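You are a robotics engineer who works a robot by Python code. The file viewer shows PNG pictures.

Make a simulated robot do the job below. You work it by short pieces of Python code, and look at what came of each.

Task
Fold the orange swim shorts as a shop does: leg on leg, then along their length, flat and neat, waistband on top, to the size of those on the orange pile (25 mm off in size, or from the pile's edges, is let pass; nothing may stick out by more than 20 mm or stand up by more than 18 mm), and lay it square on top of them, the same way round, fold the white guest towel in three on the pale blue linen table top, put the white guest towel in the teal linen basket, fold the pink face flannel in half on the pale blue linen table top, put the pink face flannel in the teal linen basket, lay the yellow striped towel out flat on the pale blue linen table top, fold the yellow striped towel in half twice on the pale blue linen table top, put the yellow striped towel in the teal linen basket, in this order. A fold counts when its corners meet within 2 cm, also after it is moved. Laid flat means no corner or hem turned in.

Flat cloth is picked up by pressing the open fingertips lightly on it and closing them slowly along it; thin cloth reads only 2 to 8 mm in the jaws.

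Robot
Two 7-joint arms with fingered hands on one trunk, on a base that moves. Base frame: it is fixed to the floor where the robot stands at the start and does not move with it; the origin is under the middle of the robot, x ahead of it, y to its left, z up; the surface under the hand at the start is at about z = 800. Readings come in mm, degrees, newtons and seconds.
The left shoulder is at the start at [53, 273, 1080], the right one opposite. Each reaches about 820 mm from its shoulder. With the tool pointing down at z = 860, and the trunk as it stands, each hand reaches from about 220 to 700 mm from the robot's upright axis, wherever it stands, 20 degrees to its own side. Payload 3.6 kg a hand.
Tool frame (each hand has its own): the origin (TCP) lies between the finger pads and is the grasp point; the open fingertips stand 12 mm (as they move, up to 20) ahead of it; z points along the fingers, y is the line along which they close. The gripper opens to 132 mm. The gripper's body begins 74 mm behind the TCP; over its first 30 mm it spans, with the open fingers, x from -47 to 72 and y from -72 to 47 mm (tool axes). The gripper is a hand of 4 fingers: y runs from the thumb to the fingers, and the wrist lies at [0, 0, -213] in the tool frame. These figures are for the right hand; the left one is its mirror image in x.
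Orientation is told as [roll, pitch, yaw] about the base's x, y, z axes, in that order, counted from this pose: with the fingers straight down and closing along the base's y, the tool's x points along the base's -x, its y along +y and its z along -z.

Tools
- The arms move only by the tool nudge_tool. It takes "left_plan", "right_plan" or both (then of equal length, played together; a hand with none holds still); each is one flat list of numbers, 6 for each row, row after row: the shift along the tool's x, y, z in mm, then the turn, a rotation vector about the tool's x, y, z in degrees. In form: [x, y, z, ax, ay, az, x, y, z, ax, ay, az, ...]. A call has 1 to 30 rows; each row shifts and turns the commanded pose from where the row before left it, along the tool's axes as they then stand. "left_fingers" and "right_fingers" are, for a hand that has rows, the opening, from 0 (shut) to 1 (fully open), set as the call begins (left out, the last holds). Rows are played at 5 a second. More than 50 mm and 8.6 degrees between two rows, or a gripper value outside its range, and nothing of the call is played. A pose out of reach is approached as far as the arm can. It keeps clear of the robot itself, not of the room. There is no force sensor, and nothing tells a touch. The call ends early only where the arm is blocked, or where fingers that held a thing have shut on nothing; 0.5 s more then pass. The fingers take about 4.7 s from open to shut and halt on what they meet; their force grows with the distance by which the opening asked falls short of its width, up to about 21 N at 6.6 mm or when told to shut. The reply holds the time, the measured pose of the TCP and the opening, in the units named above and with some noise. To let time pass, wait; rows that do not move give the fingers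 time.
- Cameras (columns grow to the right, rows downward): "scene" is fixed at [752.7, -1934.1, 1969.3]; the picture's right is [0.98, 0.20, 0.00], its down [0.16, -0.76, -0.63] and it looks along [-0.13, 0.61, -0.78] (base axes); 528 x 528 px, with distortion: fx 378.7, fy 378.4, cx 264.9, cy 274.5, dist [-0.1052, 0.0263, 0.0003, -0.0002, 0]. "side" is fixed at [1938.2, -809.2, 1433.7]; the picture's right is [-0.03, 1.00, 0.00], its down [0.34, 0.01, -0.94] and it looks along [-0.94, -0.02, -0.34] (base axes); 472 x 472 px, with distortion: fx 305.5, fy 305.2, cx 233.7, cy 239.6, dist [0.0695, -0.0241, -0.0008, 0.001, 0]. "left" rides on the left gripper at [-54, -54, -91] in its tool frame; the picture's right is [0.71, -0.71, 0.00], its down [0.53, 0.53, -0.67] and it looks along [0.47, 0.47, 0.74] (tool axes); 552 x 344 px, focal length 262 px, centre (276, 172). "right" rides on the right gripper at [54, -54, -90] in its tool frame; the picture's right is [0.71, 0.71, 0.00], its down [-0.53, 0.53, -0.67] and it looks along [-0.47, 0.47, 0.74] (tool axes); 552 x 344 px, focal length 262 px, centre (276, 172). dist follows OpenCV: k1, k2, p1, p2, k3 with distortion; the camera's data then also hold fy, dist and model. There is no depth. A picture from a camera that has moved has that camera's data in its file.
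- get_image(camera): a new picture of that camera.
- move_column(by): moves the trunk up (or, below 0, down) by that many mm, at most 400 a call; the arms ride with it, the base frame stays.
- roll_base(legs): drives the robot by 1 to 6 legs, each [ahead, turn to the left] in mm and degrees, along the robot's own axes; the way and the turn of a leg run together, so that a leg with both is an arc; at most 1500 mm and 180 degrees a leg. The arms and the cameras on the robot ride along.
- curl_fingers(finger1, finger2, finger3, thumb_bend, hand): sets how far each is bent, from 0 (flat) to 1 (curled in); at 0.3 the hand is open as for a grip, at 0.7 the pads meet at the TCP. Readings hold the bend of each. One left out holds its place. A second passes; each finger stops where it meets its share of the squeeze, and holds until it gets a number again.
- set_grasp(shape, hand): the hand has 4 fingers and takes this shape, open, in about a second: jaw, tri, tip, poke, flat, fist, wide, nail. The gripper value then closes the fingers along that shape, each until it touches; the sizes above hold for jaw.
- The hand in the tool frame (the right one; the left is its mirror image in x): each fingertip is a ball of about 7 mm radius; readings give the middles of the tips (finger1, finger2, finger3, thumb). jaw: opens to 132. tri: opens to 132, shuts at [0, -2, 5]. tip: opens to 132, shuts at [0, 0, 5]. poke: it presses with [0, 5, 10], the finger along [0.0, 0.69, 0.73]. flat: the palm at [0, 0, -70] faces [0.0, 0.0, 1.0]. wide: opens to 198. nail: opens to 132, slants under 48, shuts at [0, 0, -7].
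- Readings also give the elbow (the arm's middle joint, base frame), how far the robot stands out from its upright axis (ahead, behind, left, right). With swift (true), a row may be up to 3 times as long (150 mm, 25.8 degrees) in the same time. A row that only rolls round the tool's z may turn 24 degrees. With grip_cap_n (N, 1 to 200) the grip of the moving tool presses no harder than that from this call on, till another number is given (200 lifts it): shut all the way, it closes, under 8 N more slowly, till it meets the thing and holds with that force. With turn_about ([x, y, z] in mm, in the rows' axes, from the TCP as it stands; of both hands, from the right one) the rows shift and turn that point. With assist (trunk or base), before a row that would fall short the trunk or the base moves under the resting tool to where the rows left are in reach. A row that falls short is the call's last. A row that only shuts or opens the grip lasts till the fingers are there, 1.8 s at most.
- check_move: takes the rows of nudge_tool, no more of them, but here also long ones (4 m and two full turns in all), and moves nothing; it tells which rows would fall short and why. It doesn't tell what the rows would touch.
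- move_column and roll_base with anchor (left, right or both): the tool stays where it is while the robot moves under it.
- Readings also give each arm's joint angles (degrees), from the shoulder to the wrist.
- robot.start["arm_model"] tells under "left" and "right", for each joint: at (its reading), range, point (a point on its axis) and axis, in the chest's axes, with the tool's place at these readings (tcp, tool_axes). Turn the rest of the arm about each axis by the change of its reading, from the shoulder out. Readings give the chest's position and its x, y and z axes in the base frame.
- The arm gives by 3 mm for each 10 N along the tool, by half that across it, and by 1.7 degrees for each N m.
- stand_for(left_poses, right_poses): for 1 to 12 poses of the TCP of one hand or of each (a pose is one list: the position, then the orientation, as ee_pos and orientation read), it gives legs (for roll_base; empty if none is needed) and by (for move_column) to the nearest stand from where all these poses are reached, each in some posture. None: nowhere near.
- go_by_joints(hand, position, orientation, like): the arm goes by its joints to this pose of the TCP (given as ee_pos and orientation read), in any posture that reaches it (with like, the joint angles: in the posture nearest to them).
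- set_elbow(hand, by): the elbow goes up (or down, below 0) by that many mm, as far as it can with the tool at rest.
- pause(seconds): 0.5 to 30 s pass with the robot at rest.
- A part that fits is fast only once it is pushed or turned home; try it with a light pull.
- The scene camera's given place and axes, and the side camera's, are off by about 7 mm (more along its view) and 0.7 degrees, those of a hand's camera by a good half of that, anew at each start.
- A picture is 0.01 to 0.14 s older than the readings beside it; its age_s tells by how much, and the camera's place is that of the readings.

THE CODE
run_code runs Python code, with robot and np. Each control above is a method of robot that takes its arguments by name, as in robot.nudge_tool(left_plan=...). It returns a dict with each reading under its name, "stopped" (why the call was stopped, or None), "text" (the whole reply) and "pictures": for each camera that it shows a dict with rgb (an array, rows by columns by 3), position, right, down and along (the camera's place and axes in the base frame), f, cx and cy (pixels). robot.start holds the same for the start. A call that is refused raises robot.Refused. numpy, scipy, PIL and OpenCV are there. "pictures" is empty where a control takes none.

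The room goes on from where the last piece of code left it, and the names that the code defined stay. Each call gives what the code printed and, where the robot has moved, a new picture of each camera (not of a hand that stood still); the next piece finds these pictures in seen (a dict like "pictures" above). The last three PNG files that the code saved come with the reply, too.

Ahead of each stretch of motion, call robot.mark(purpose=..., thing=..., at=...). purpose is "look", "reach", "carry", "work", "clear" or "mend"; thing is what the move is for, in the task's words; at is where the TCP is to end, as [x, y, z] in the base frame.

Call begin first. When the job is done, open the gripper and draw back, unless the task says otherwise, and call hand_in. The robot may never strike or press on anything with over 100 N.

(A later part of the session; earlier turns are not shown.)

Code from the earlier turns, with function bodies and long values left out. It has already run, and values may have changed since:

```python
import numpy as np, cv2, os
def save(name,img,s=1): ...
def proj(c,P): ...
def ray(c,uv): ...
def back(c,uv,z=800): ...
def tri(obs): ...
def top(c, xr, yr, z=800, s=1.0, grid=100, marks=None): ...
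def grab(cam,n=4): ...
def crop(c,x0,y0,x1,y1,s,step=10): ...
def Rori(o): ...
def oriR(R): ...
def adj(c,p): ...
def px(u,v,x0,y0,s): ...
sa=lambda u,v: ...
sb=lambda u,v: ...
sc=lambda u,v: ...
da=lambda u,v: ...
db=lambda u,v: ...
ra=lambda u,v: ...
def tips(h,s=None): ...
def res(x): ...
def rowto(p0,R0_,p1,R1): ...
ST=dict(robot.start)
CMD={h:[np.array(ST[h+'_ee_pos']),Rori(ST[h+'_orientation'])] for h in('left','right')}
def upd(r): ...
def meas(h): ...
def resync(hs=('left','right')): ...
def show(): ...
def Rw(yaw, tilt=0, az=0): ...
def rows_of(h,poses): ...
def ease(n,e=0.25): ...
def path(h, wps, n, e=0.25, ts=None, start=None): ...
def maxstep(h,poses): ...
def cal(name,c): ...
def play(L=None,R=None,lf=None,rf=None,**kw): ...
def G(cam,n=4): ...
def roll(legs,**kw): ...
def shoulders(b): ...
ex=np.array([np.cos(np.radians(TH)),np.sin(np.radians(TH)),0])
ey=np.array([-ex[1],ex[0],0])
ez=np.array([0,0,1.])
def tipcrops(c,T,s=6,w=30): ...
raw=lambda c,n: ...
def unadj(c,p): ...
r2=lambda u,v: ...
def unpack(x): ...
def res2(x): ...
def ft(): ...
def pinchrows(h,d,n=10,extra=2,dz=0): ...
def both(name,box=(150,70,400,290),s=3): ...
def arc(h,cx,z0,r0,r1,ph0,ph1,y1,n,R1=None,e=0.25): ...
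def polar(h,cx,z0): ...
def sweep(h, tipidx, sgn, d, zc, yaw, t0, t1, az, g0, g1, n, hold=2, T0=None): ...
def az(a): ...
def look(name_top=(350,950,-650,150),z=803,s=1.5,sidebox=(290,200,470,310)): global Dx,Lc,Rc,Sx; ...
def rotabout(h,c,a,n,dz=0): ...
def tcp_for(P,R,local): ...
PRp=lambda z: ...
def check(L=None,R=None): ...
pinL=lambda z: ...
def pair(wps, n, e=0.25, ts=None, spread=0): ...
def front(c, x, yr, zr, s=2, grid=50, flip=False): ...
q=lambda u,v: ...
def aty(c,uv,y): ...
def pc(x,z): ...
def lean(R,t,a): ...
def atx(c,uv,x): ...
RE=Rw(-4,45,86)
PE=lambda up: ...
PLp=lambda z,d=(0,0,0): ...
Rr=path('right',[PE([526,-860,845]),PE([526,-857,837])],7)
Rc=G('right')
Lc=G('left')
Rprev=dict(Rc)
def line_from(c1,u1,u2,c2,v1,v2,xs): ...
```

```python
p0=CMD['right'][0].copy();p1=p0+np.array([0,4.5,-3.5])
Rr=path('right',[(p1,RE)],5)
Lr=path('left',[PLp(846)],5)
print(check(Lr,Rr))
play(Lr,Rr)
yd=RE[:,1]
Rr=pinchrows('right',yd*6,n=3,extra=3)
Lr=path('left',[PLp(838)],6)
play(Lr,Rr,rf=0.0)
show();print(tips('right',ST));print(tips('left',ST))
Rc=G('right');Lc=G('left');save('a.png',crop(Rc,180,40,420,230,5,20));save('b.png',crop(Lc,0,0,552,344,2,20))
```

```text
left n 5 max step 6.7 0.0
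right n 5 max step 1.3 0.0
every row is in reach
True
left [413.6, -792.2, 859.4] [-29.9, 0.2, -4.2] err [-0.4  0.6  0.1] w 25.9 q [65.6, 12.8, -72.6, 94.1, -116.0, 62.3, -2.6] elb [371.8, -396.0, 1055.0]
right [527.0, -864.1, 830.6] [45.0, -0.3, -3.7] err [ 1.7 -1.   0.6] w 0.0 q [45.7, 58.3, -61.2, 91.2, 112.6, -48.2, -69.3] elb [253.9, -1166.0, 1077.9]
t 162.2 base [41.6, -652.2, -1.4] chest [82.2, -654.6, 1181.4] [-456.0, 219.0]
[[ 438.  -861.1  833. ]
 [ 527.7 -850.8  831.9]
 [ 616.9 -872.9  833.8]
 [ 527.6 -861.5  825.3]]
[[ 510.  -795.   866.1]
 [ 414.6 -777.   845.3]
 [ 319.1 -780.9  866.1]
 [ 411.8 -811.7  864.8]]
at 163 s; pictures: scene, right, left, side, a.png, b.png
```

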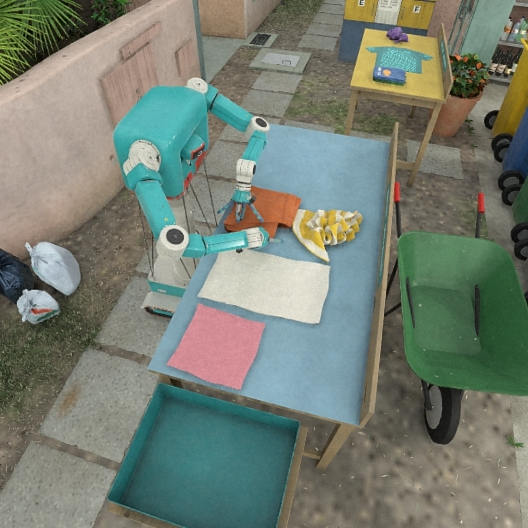

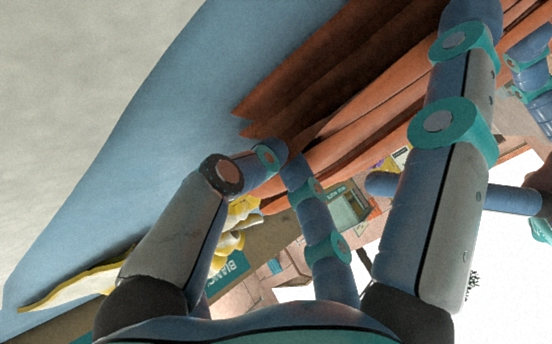

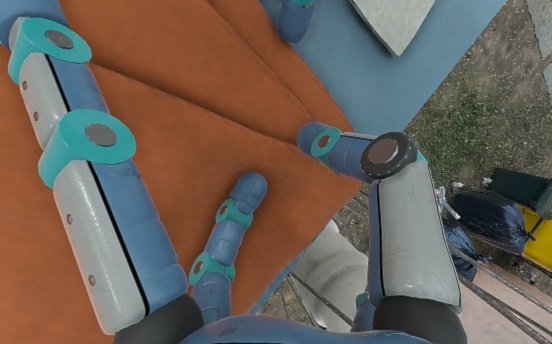

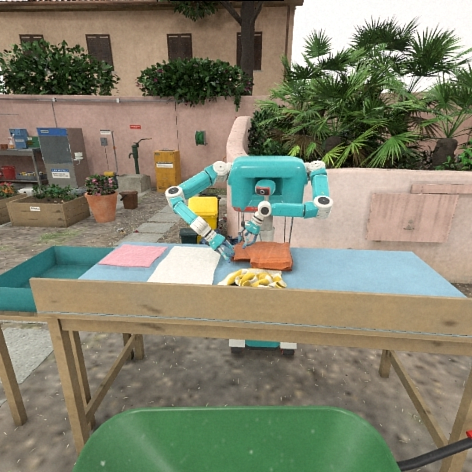

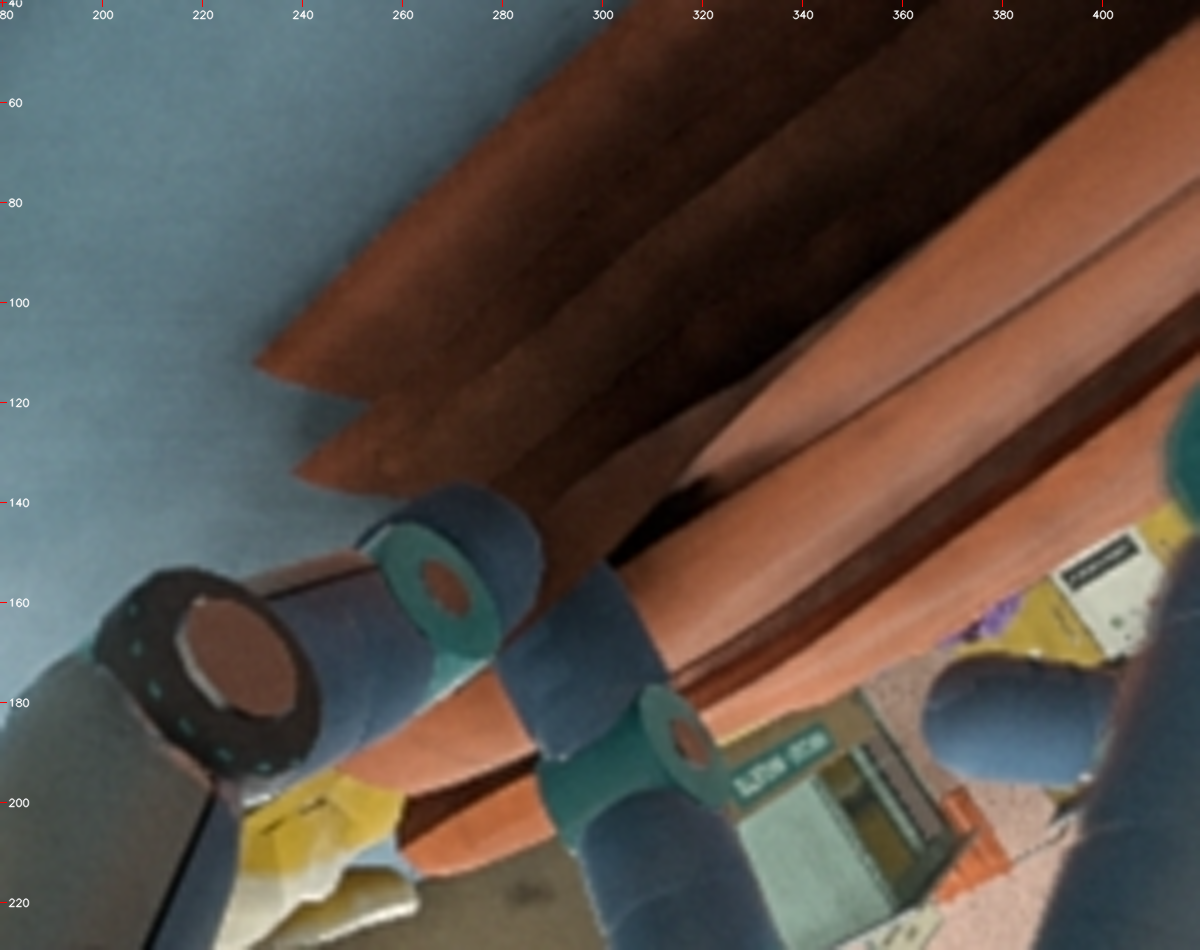

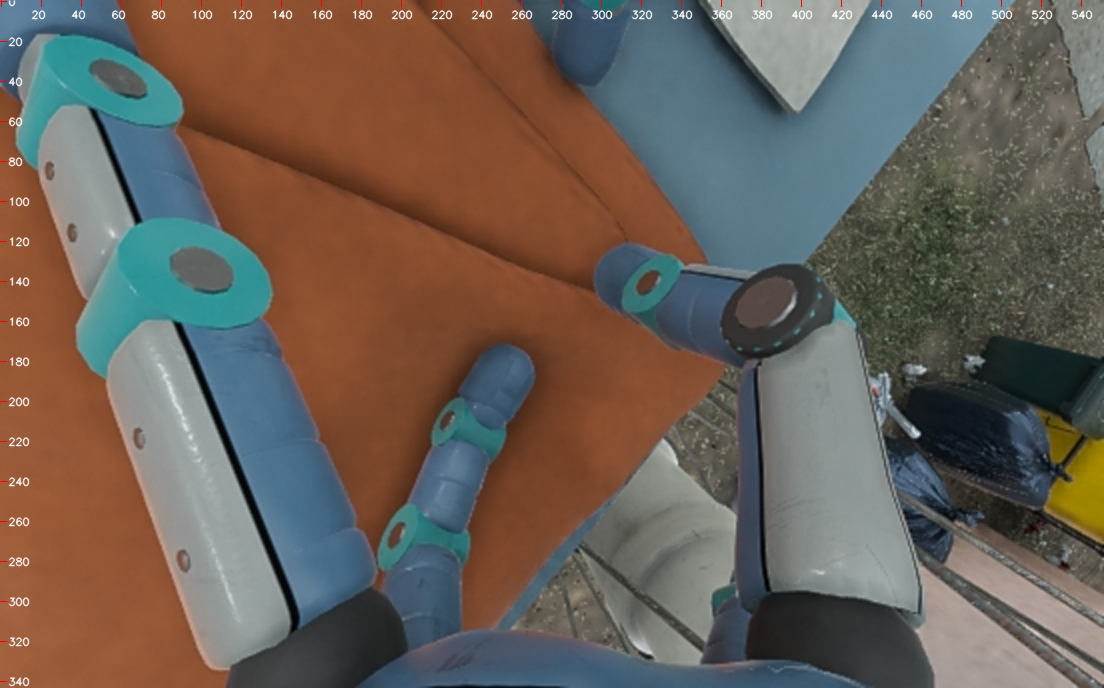

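```python
Lr=path('left',[PLp(828.5)],4)
play(Lr,None)
show()
RcA=G('right');LcA=G('left');SxA=G('scene')
pR=CMD['right'][0].copy()
Lr=path('left',[PLp(828.5,-ex*7)],6);Rr=path('right',[(pR+ex*11+ey*3+ez*1,RE)],6)
print(check(Lr,Rr))
play(Lr,Rr)
show()
Rc=G('right');Lc=G('left');Sx=G('scene')
save('a.png',np.vstack([crop(RcA,180,40,420,230,3,20),crop(Rc,180,40,420,230,3,20)]));save('b.png',np.vstack([crop(LcA,0,0,552,344,2,20),crop(Lc,0,0,552,344,2,20)]))
save('c.png',np.hstack([top(SxA,(300,700),(-950,-500),z=835,s=1.5),top(Sx,(300,700),(-950,-500),z=835,s=1.5)]))
```

```text
left [414.5, -791.6, 850.6] [-29.8, 0.2, -4.1] err [0.5 1.2 0.8] w 25.9 q [64.9, 12.6, -73.2, 93.2, -116.4, 61.5, -3.3] elb [370.1, -396.0, 1051.1]
right [527.0, -864.1, 830.6] [45.0, -0.3, -3.7] err [ 1.7 -1.   0.6] w 0.0 q [45.7, 58.3, -61.2, 91.2, 112.6, -48.2, -69.3] elb [253.9, -1166.0, 1077.9]
t 163.9 base [41.6, -652.2, -1.4] chest [82.2, -654.6, 1181.5] [-456.0, 219.0]
left n 6 max step 1.4 0.0
right n 6 max step 2.2 0.0
every row is in reach
True
left [407.1, -790.9, 850.3] [-29.9, 0.2, -4.1] err [0.1 1.5 0.5] w 25.6 q [64.5, 12.7, -73.6, 94.7, -117.5, 61.7, -1.8] elb [369.0, -395.0, 1050.0]
right [538.4, -861.7, 831.3] [45.1, -0.2, -3.5] err [ 2.  -0.9  0.3] w 0.0 q [46.7, 56.5, -60.8, 88.1, 113.1, -49.8, -70.3] elb [262.1, -1159.0, 1076.2]
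t 165.6 base [41.6, -652.2, -1.4] chest [82.2, -654.5, 1181.4] [-456.0, 219.0]
at 166 s; pictures: scene, right, left, side, a.png, b.png, c.png
```

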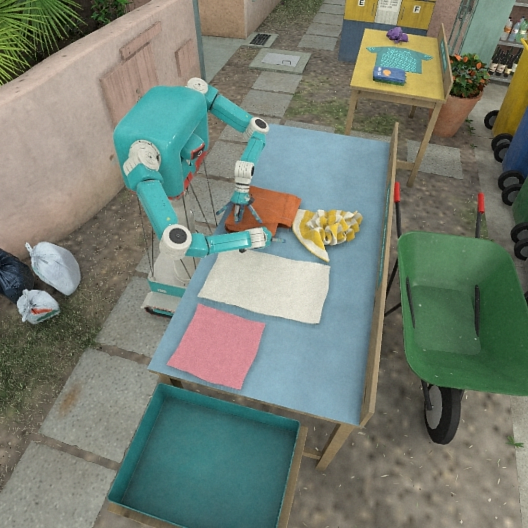

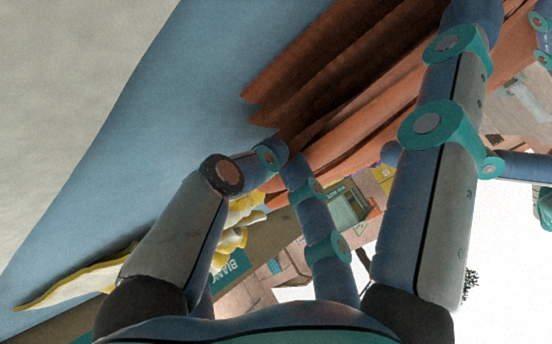

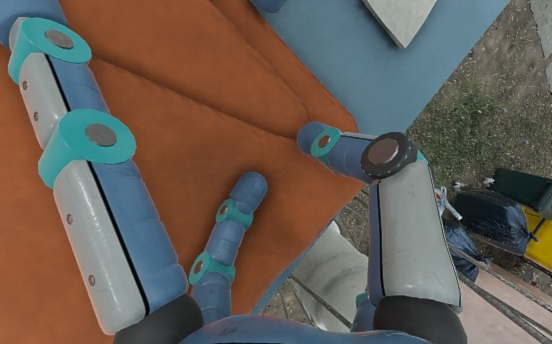

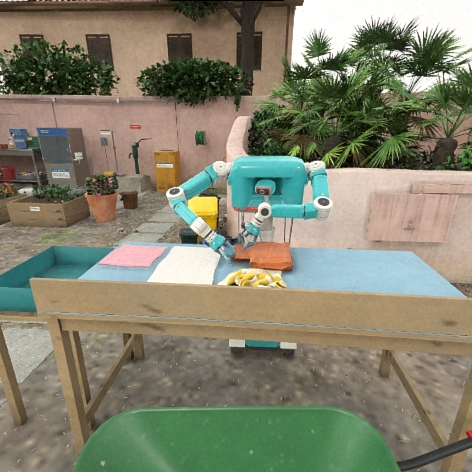

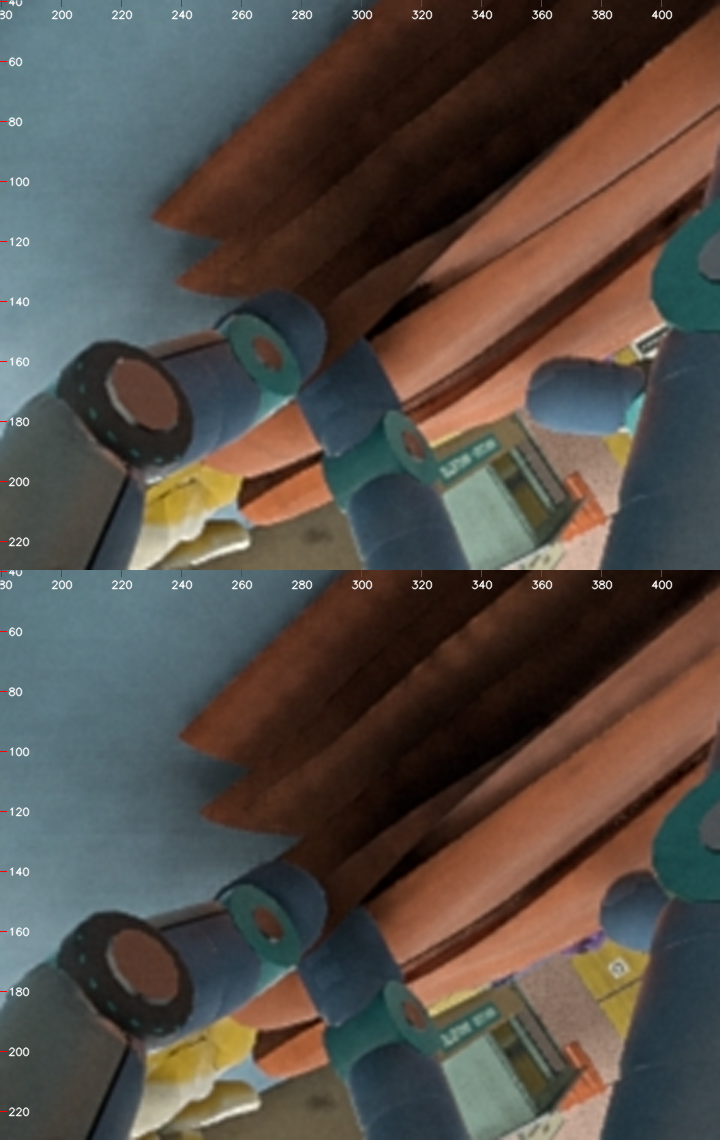

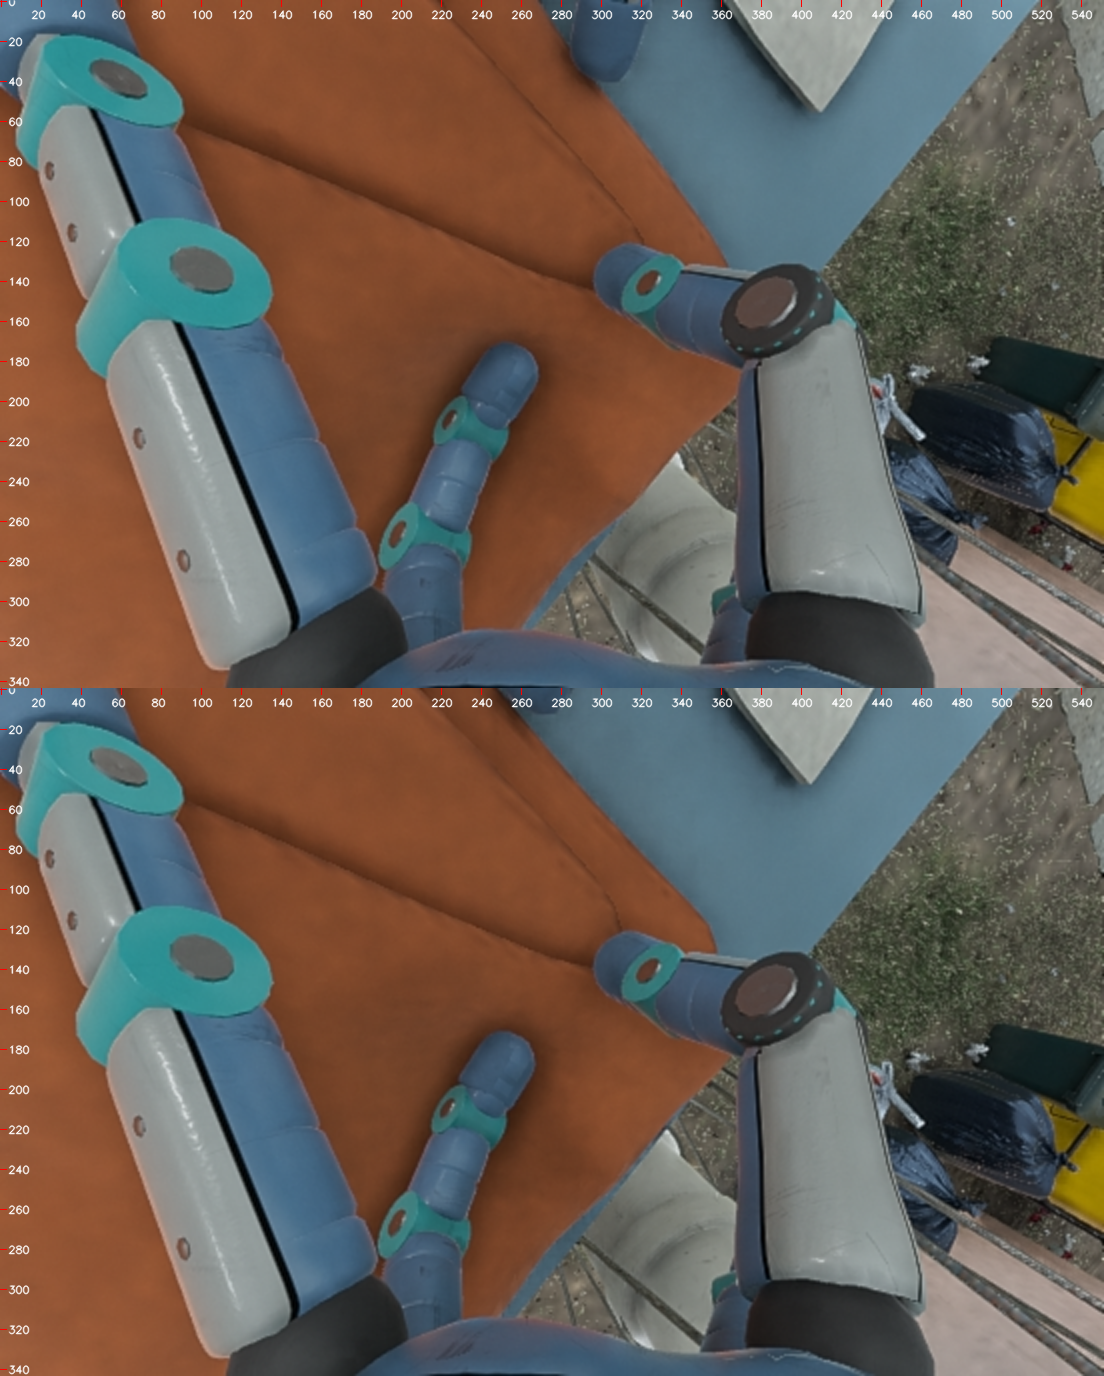

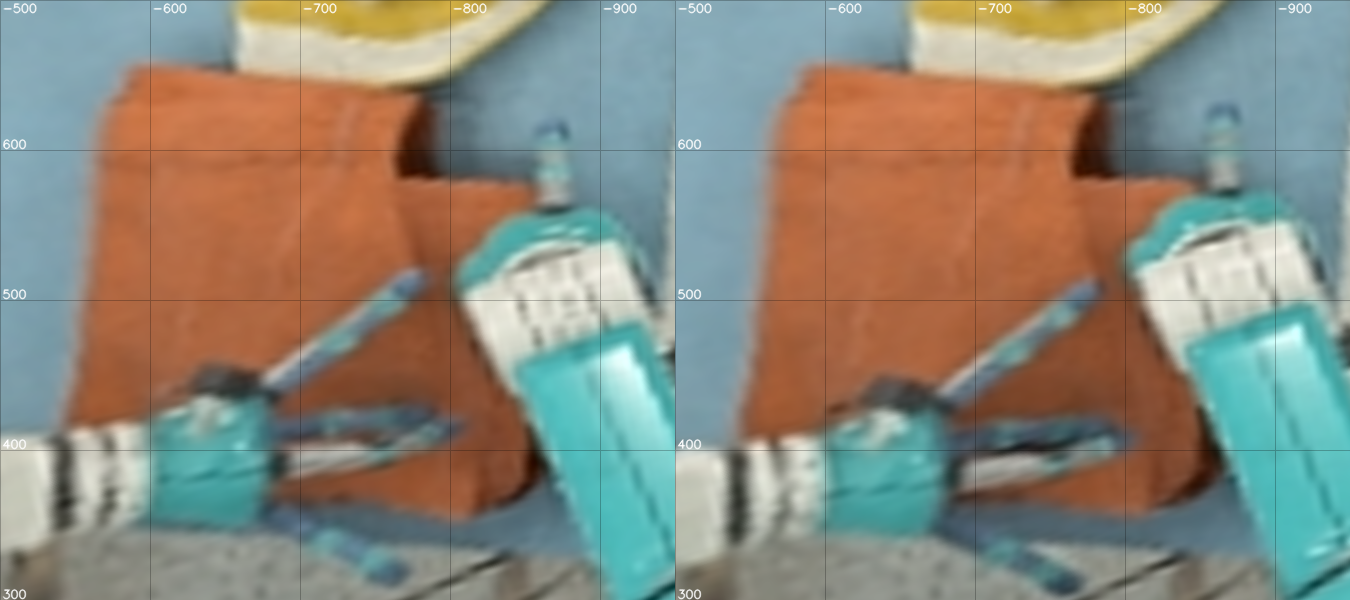

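```python
RcA=Rc;LcA=Lc;SxA=Sx
pR=CMD['right'][0].copy()
Lr=path('left',[PLp(827.5,-ex*12)],6);Rr=path('right',[(pR+ex*11+ey*3,RE)],6)
print(check(Lr,Rr))
play(Lr,Rr)
show()
Rc=G('right');Lc=G('left');Sx=G('scene')
save('a.png',np.vstack([crop(RcA,180,40,420,230,3,20),crop(Rc,180,40,420,230,3,20)]));save('b.png',np.vstack([crop(LcA,0,0,552,344,2,20),crop(Lc,0,0,552,344,2,20)]))
save('c.png',np.hstack([top(SxA,(300,700),(-950,-500),z=835,s=1.5),top(Sx,(300,700),(-950,-500),z=835,s=1.5)]))
```

```text
left n 6 max step 1.0 0.0
right n 6 max step 2.2 0.0
every row is in reach
True
left [402.2, -790.9, 848.8] [-29.9, 0.2, -4.2] err [ 0.2  1.2 -0. ] w 26.3 q [64.2, 12.7, -74.0, 95.4, -118.1, 61.8, -1.1] elb [367.9, -394.9, 1048.0]
right [548.5, -859.0, 831.0] [45.0, -0.1, -3.8] err [ 0.9 -0.6  0. ] w 0.0 q [47.7, 55.0, -60.7, 85.6, 113.2, -50.7, -70.5] elb [268.0, -1152.0, 1074.0]
t 167.3 base [41.6, -652.2, -1.4] chest [82.1, -654.5, 1181.5] [-456.0, 219.0]
at 167 s; pictures: scene, right, left, side, a.png, b.png, c.png
```

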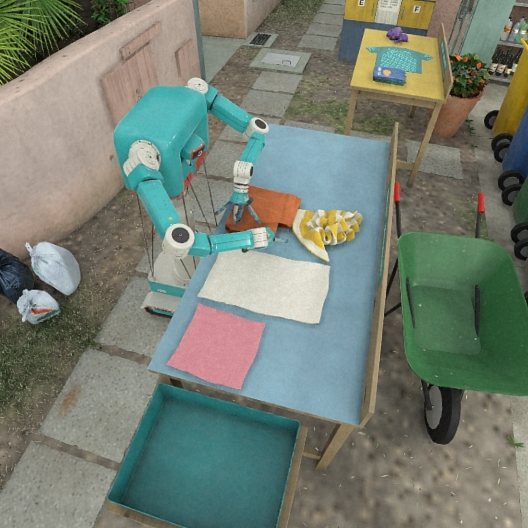

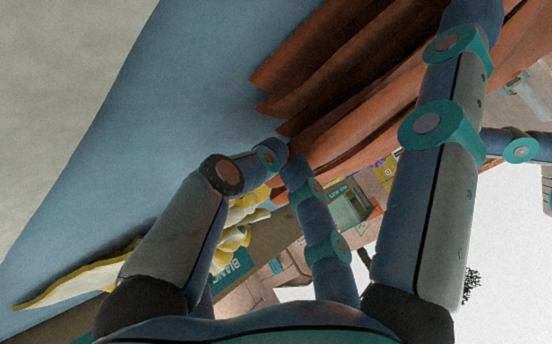

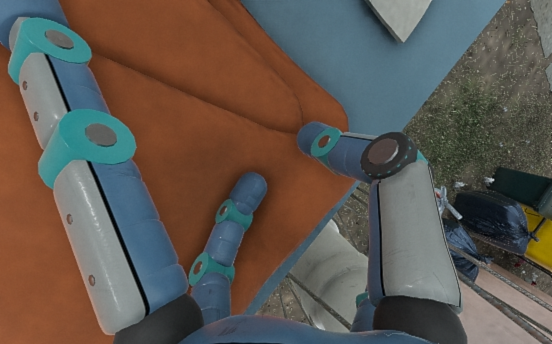

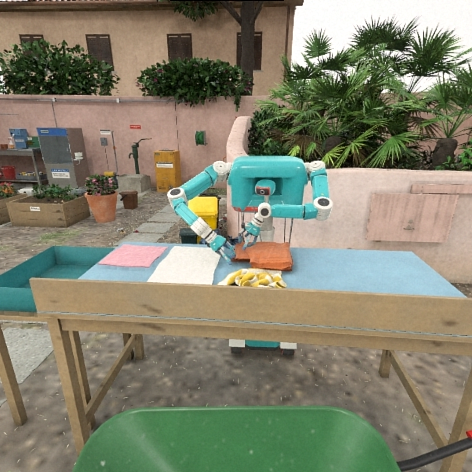

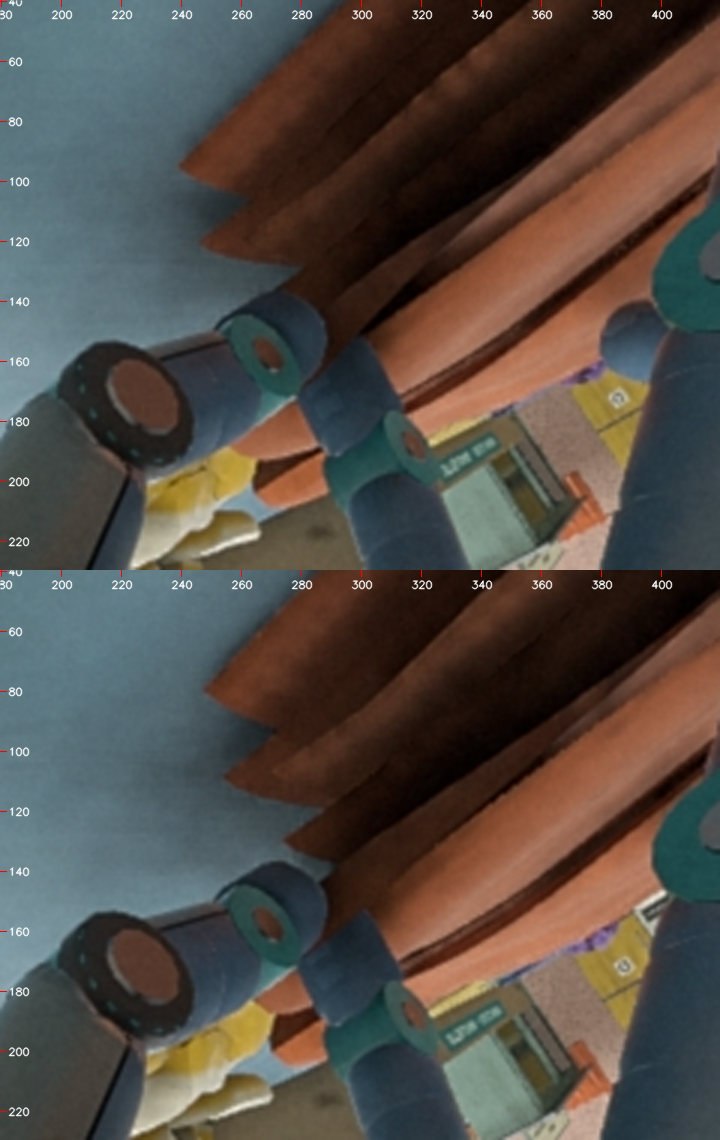

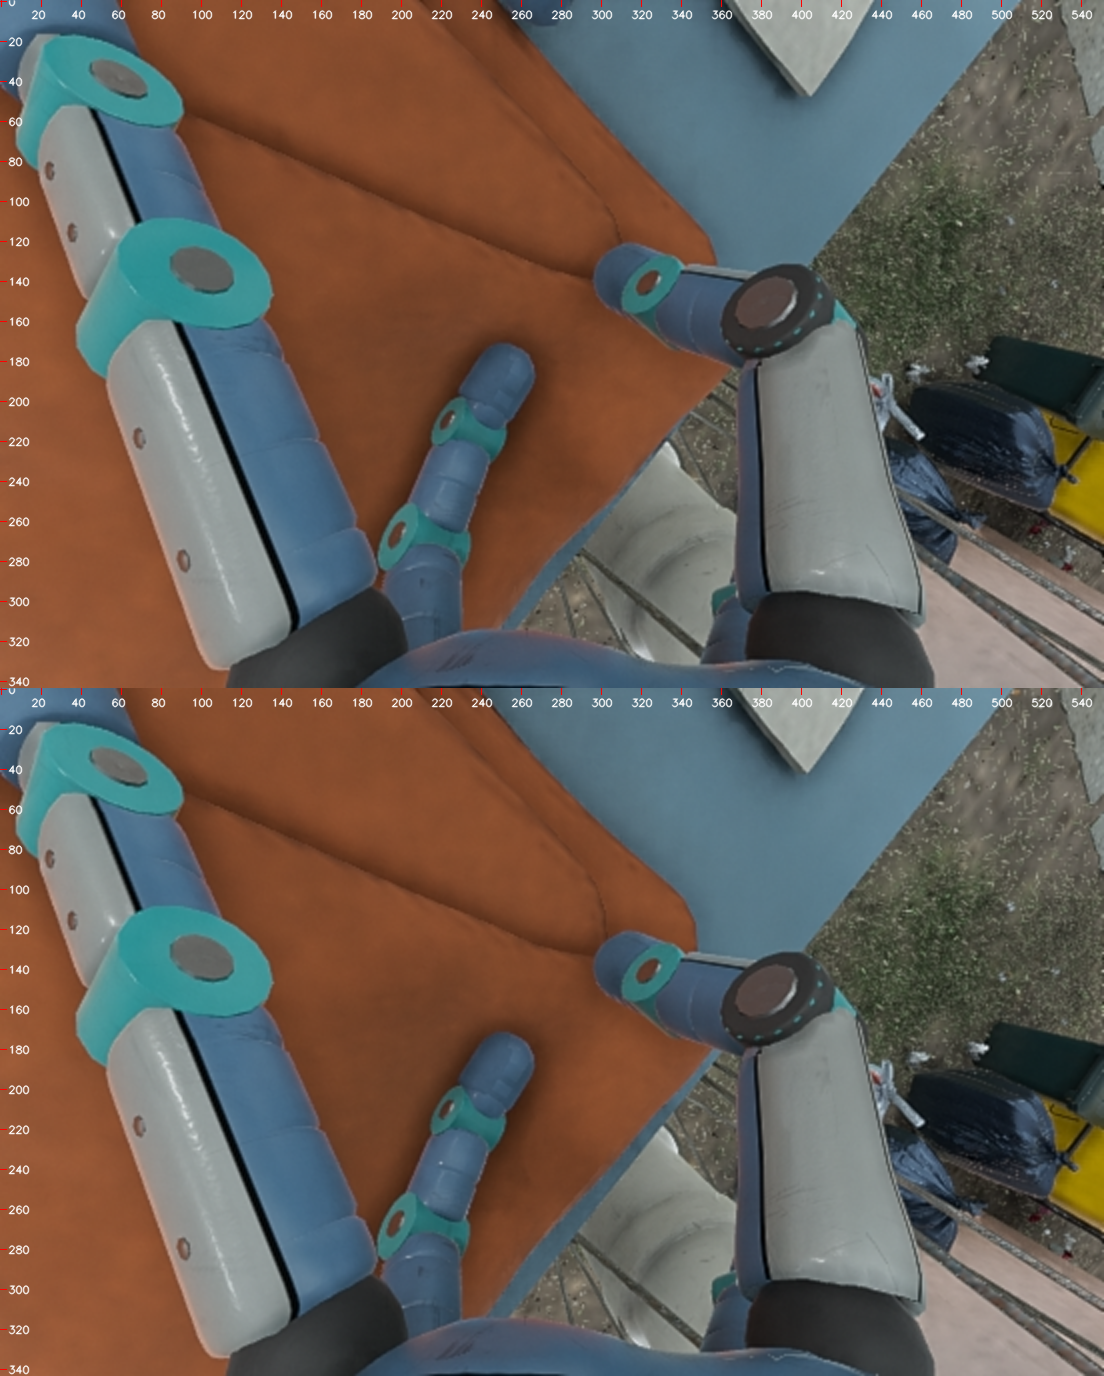

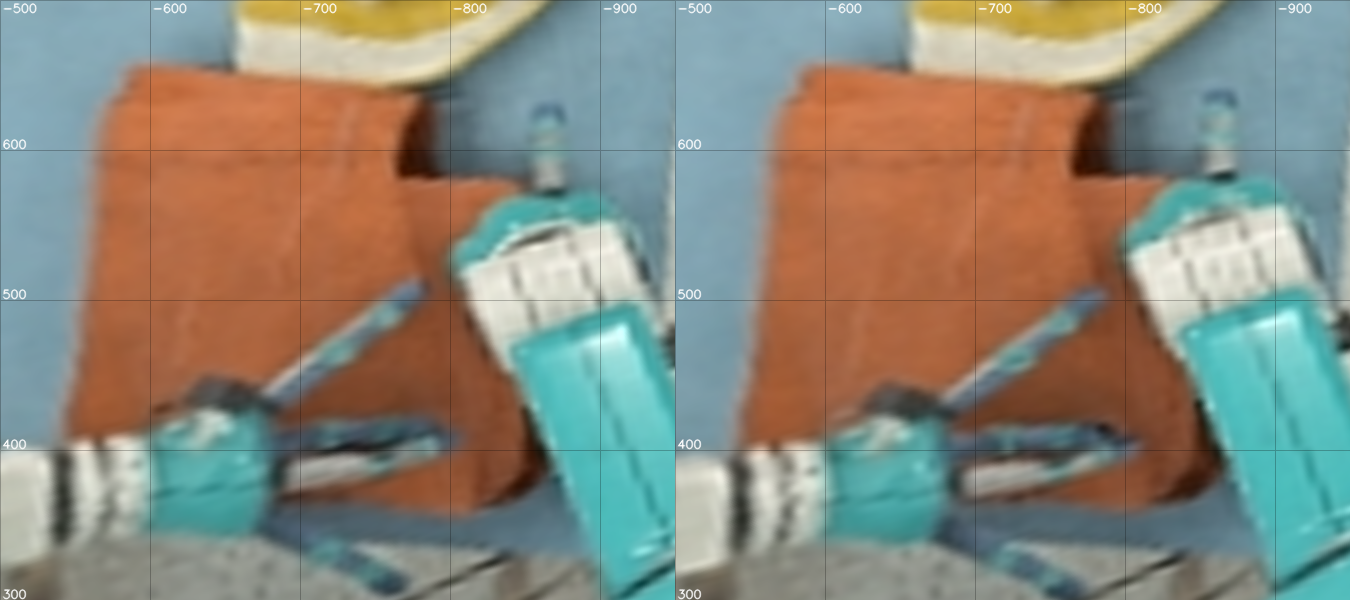

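```python
robot.mark(purpose='clear',thing='orange swim shorts',at=[535,-900,880])
pR=CMD['right'][0].copy()
Rr=pinchrows('right',-yd*7,n=3,extra=1)
Lr=path('left',[PLp(850,-ex*12)],4)
play(Lr,Rr,rf=16/132)
pR=CMD['right'][0].copy()
Rr=path('right',[(pR-ey*20,RE),(pR-ey*36+ez*28-ex*12,RE)],8)
Lr=path('left',[PLp(915,-ex*5+ey*20)],8)
print(check(Lr,Rr))
play(Lr,Rr)
show()
Rc=G('right');Lc=G('left');Sx=G('scene');Dx=G('side')
save('a.png',crop(Rc,180,20,440,230,4,20));save('b.png',crop(Lc,0,0,552,344,2,20))
save('c.png',crop(Dx,200,215,310,285,8))
```

```text
left n 8 max step 9.8 0.0
right n 8 max step 10.3 0.0
every row is in reach
True
left [410.9, -771.8, 936.4] [-29.9, 0.2, -4.1] err [0.7 0.7 0.1] w 26.0 q [70.5, 17.7, -66.0, 103.9, -110.5, 70.0, 2.0] elb [387.0, -379.0, 1090.9]
right [534.9, -899.9, 854.6] [44.9, -0.6, -3.5] err [ 1.8 -1.3  0.6] w 15.9 q [45.5, 62.2, -58.0, 90.0, 116.7, -52.9, -73.3] elb [244.1, -1179.9, 1093.9]
t 170.7 base [41.6, -652.2, -1.4] chest [82.4, -654.7, 1181.7] [-456.0, 219.0]
at 171 s; pictures: scene, right, left, side, a.png, b.png, c.png
```

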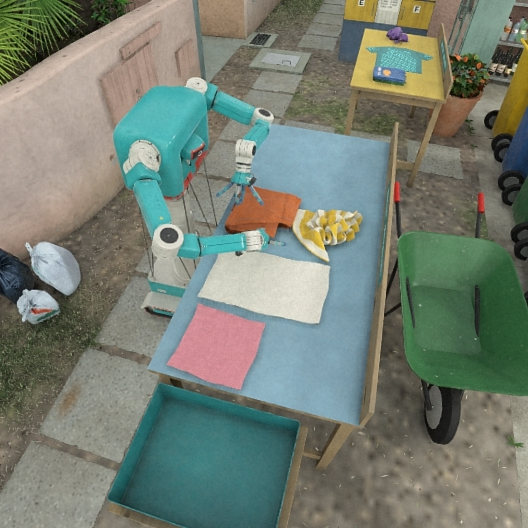

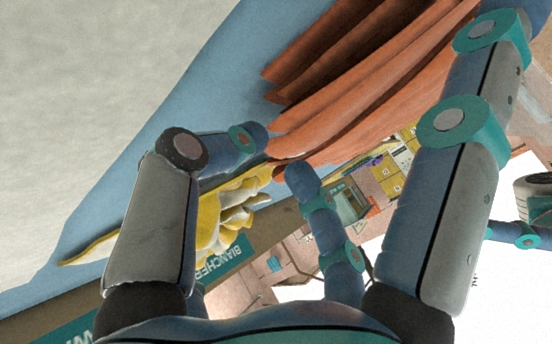

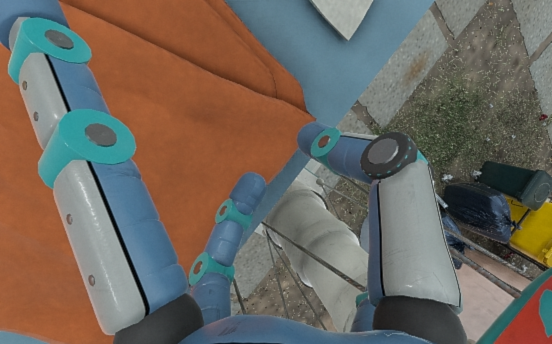

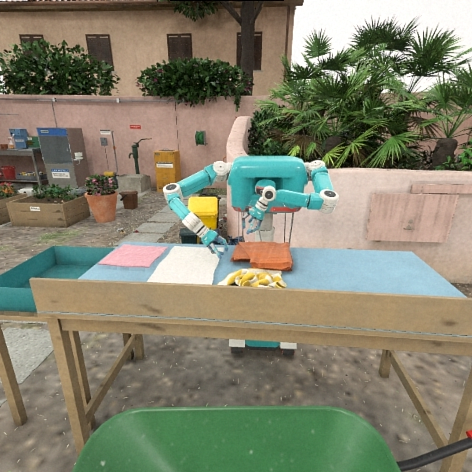

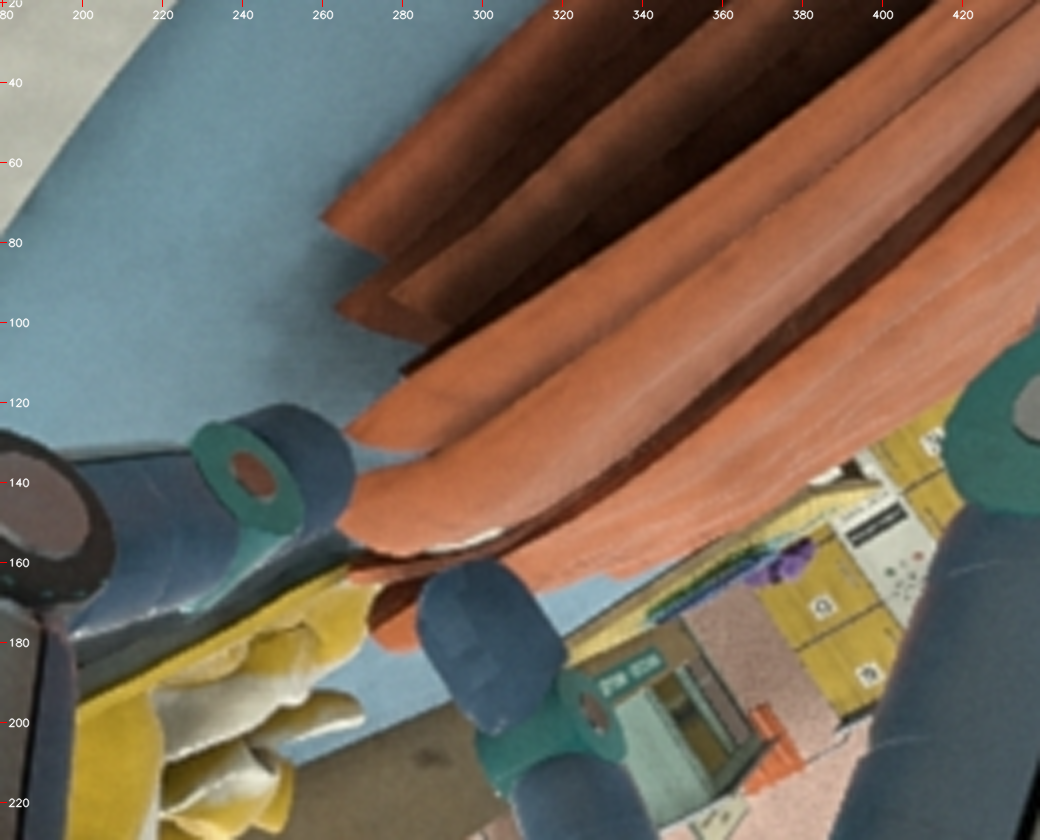

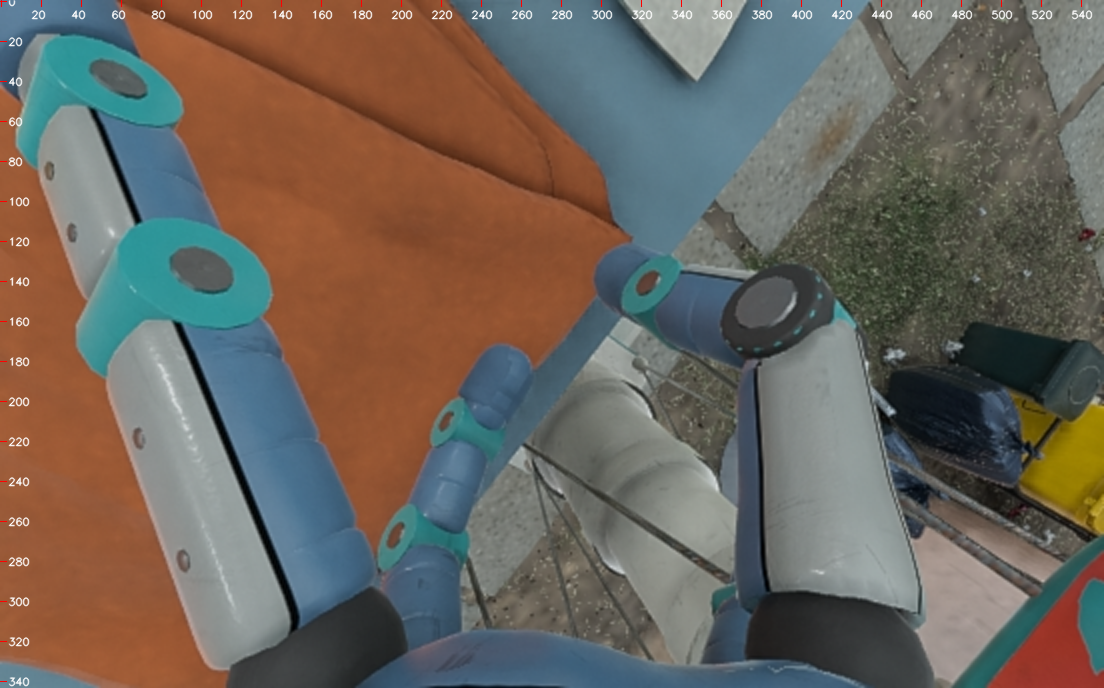

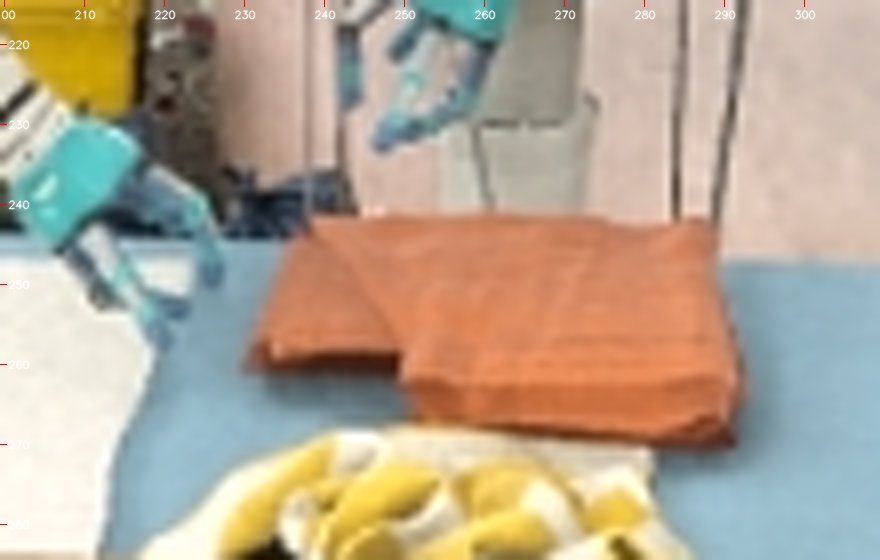

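```python
for z in(820,823,826,829,832):print(z,back(Rc,(265.5,128),z),back(Rc,(263.5,150),z))
print(tri([(Rc,(263.5,150)),(Dx,(233.3,258.3))]),tri([(Rc,(265.5,128)),(Dx,(230.3,259.5))]))
save('a.png',top(Sx,(250,1050),(-1560,-800),z=800,s=1.5,grid=50))
save('b.png',crop(Sx,90,370,330,528,5,20))
save('c.png',crop(Dx,0,225,230,330,5,20))
```

```text
820 [ 553.7 -859.5  820. ] [ 582.8 -829.5  820. ]
823 [ 549.7 -866.6  823. ] [ 577.3 -838.   823. ]
826 [ 545.6 -873.6  826. ] [ 571.8 -846.6  826. ]
829 [ 541.6 -880.6  829. ] [ 566.3 -855.1  829. ]
832 [ 537.6 -887.6  832. ] [ 560.8 -863.6  832. ]
(array([ 573.5, -843. ,  825.6]), [0.8, 0.8]) (array([ 557.7, -856.1,  815.5]), [3.1, 3.1])
at 171 s; pictures: a.png, b.png, c.png
```

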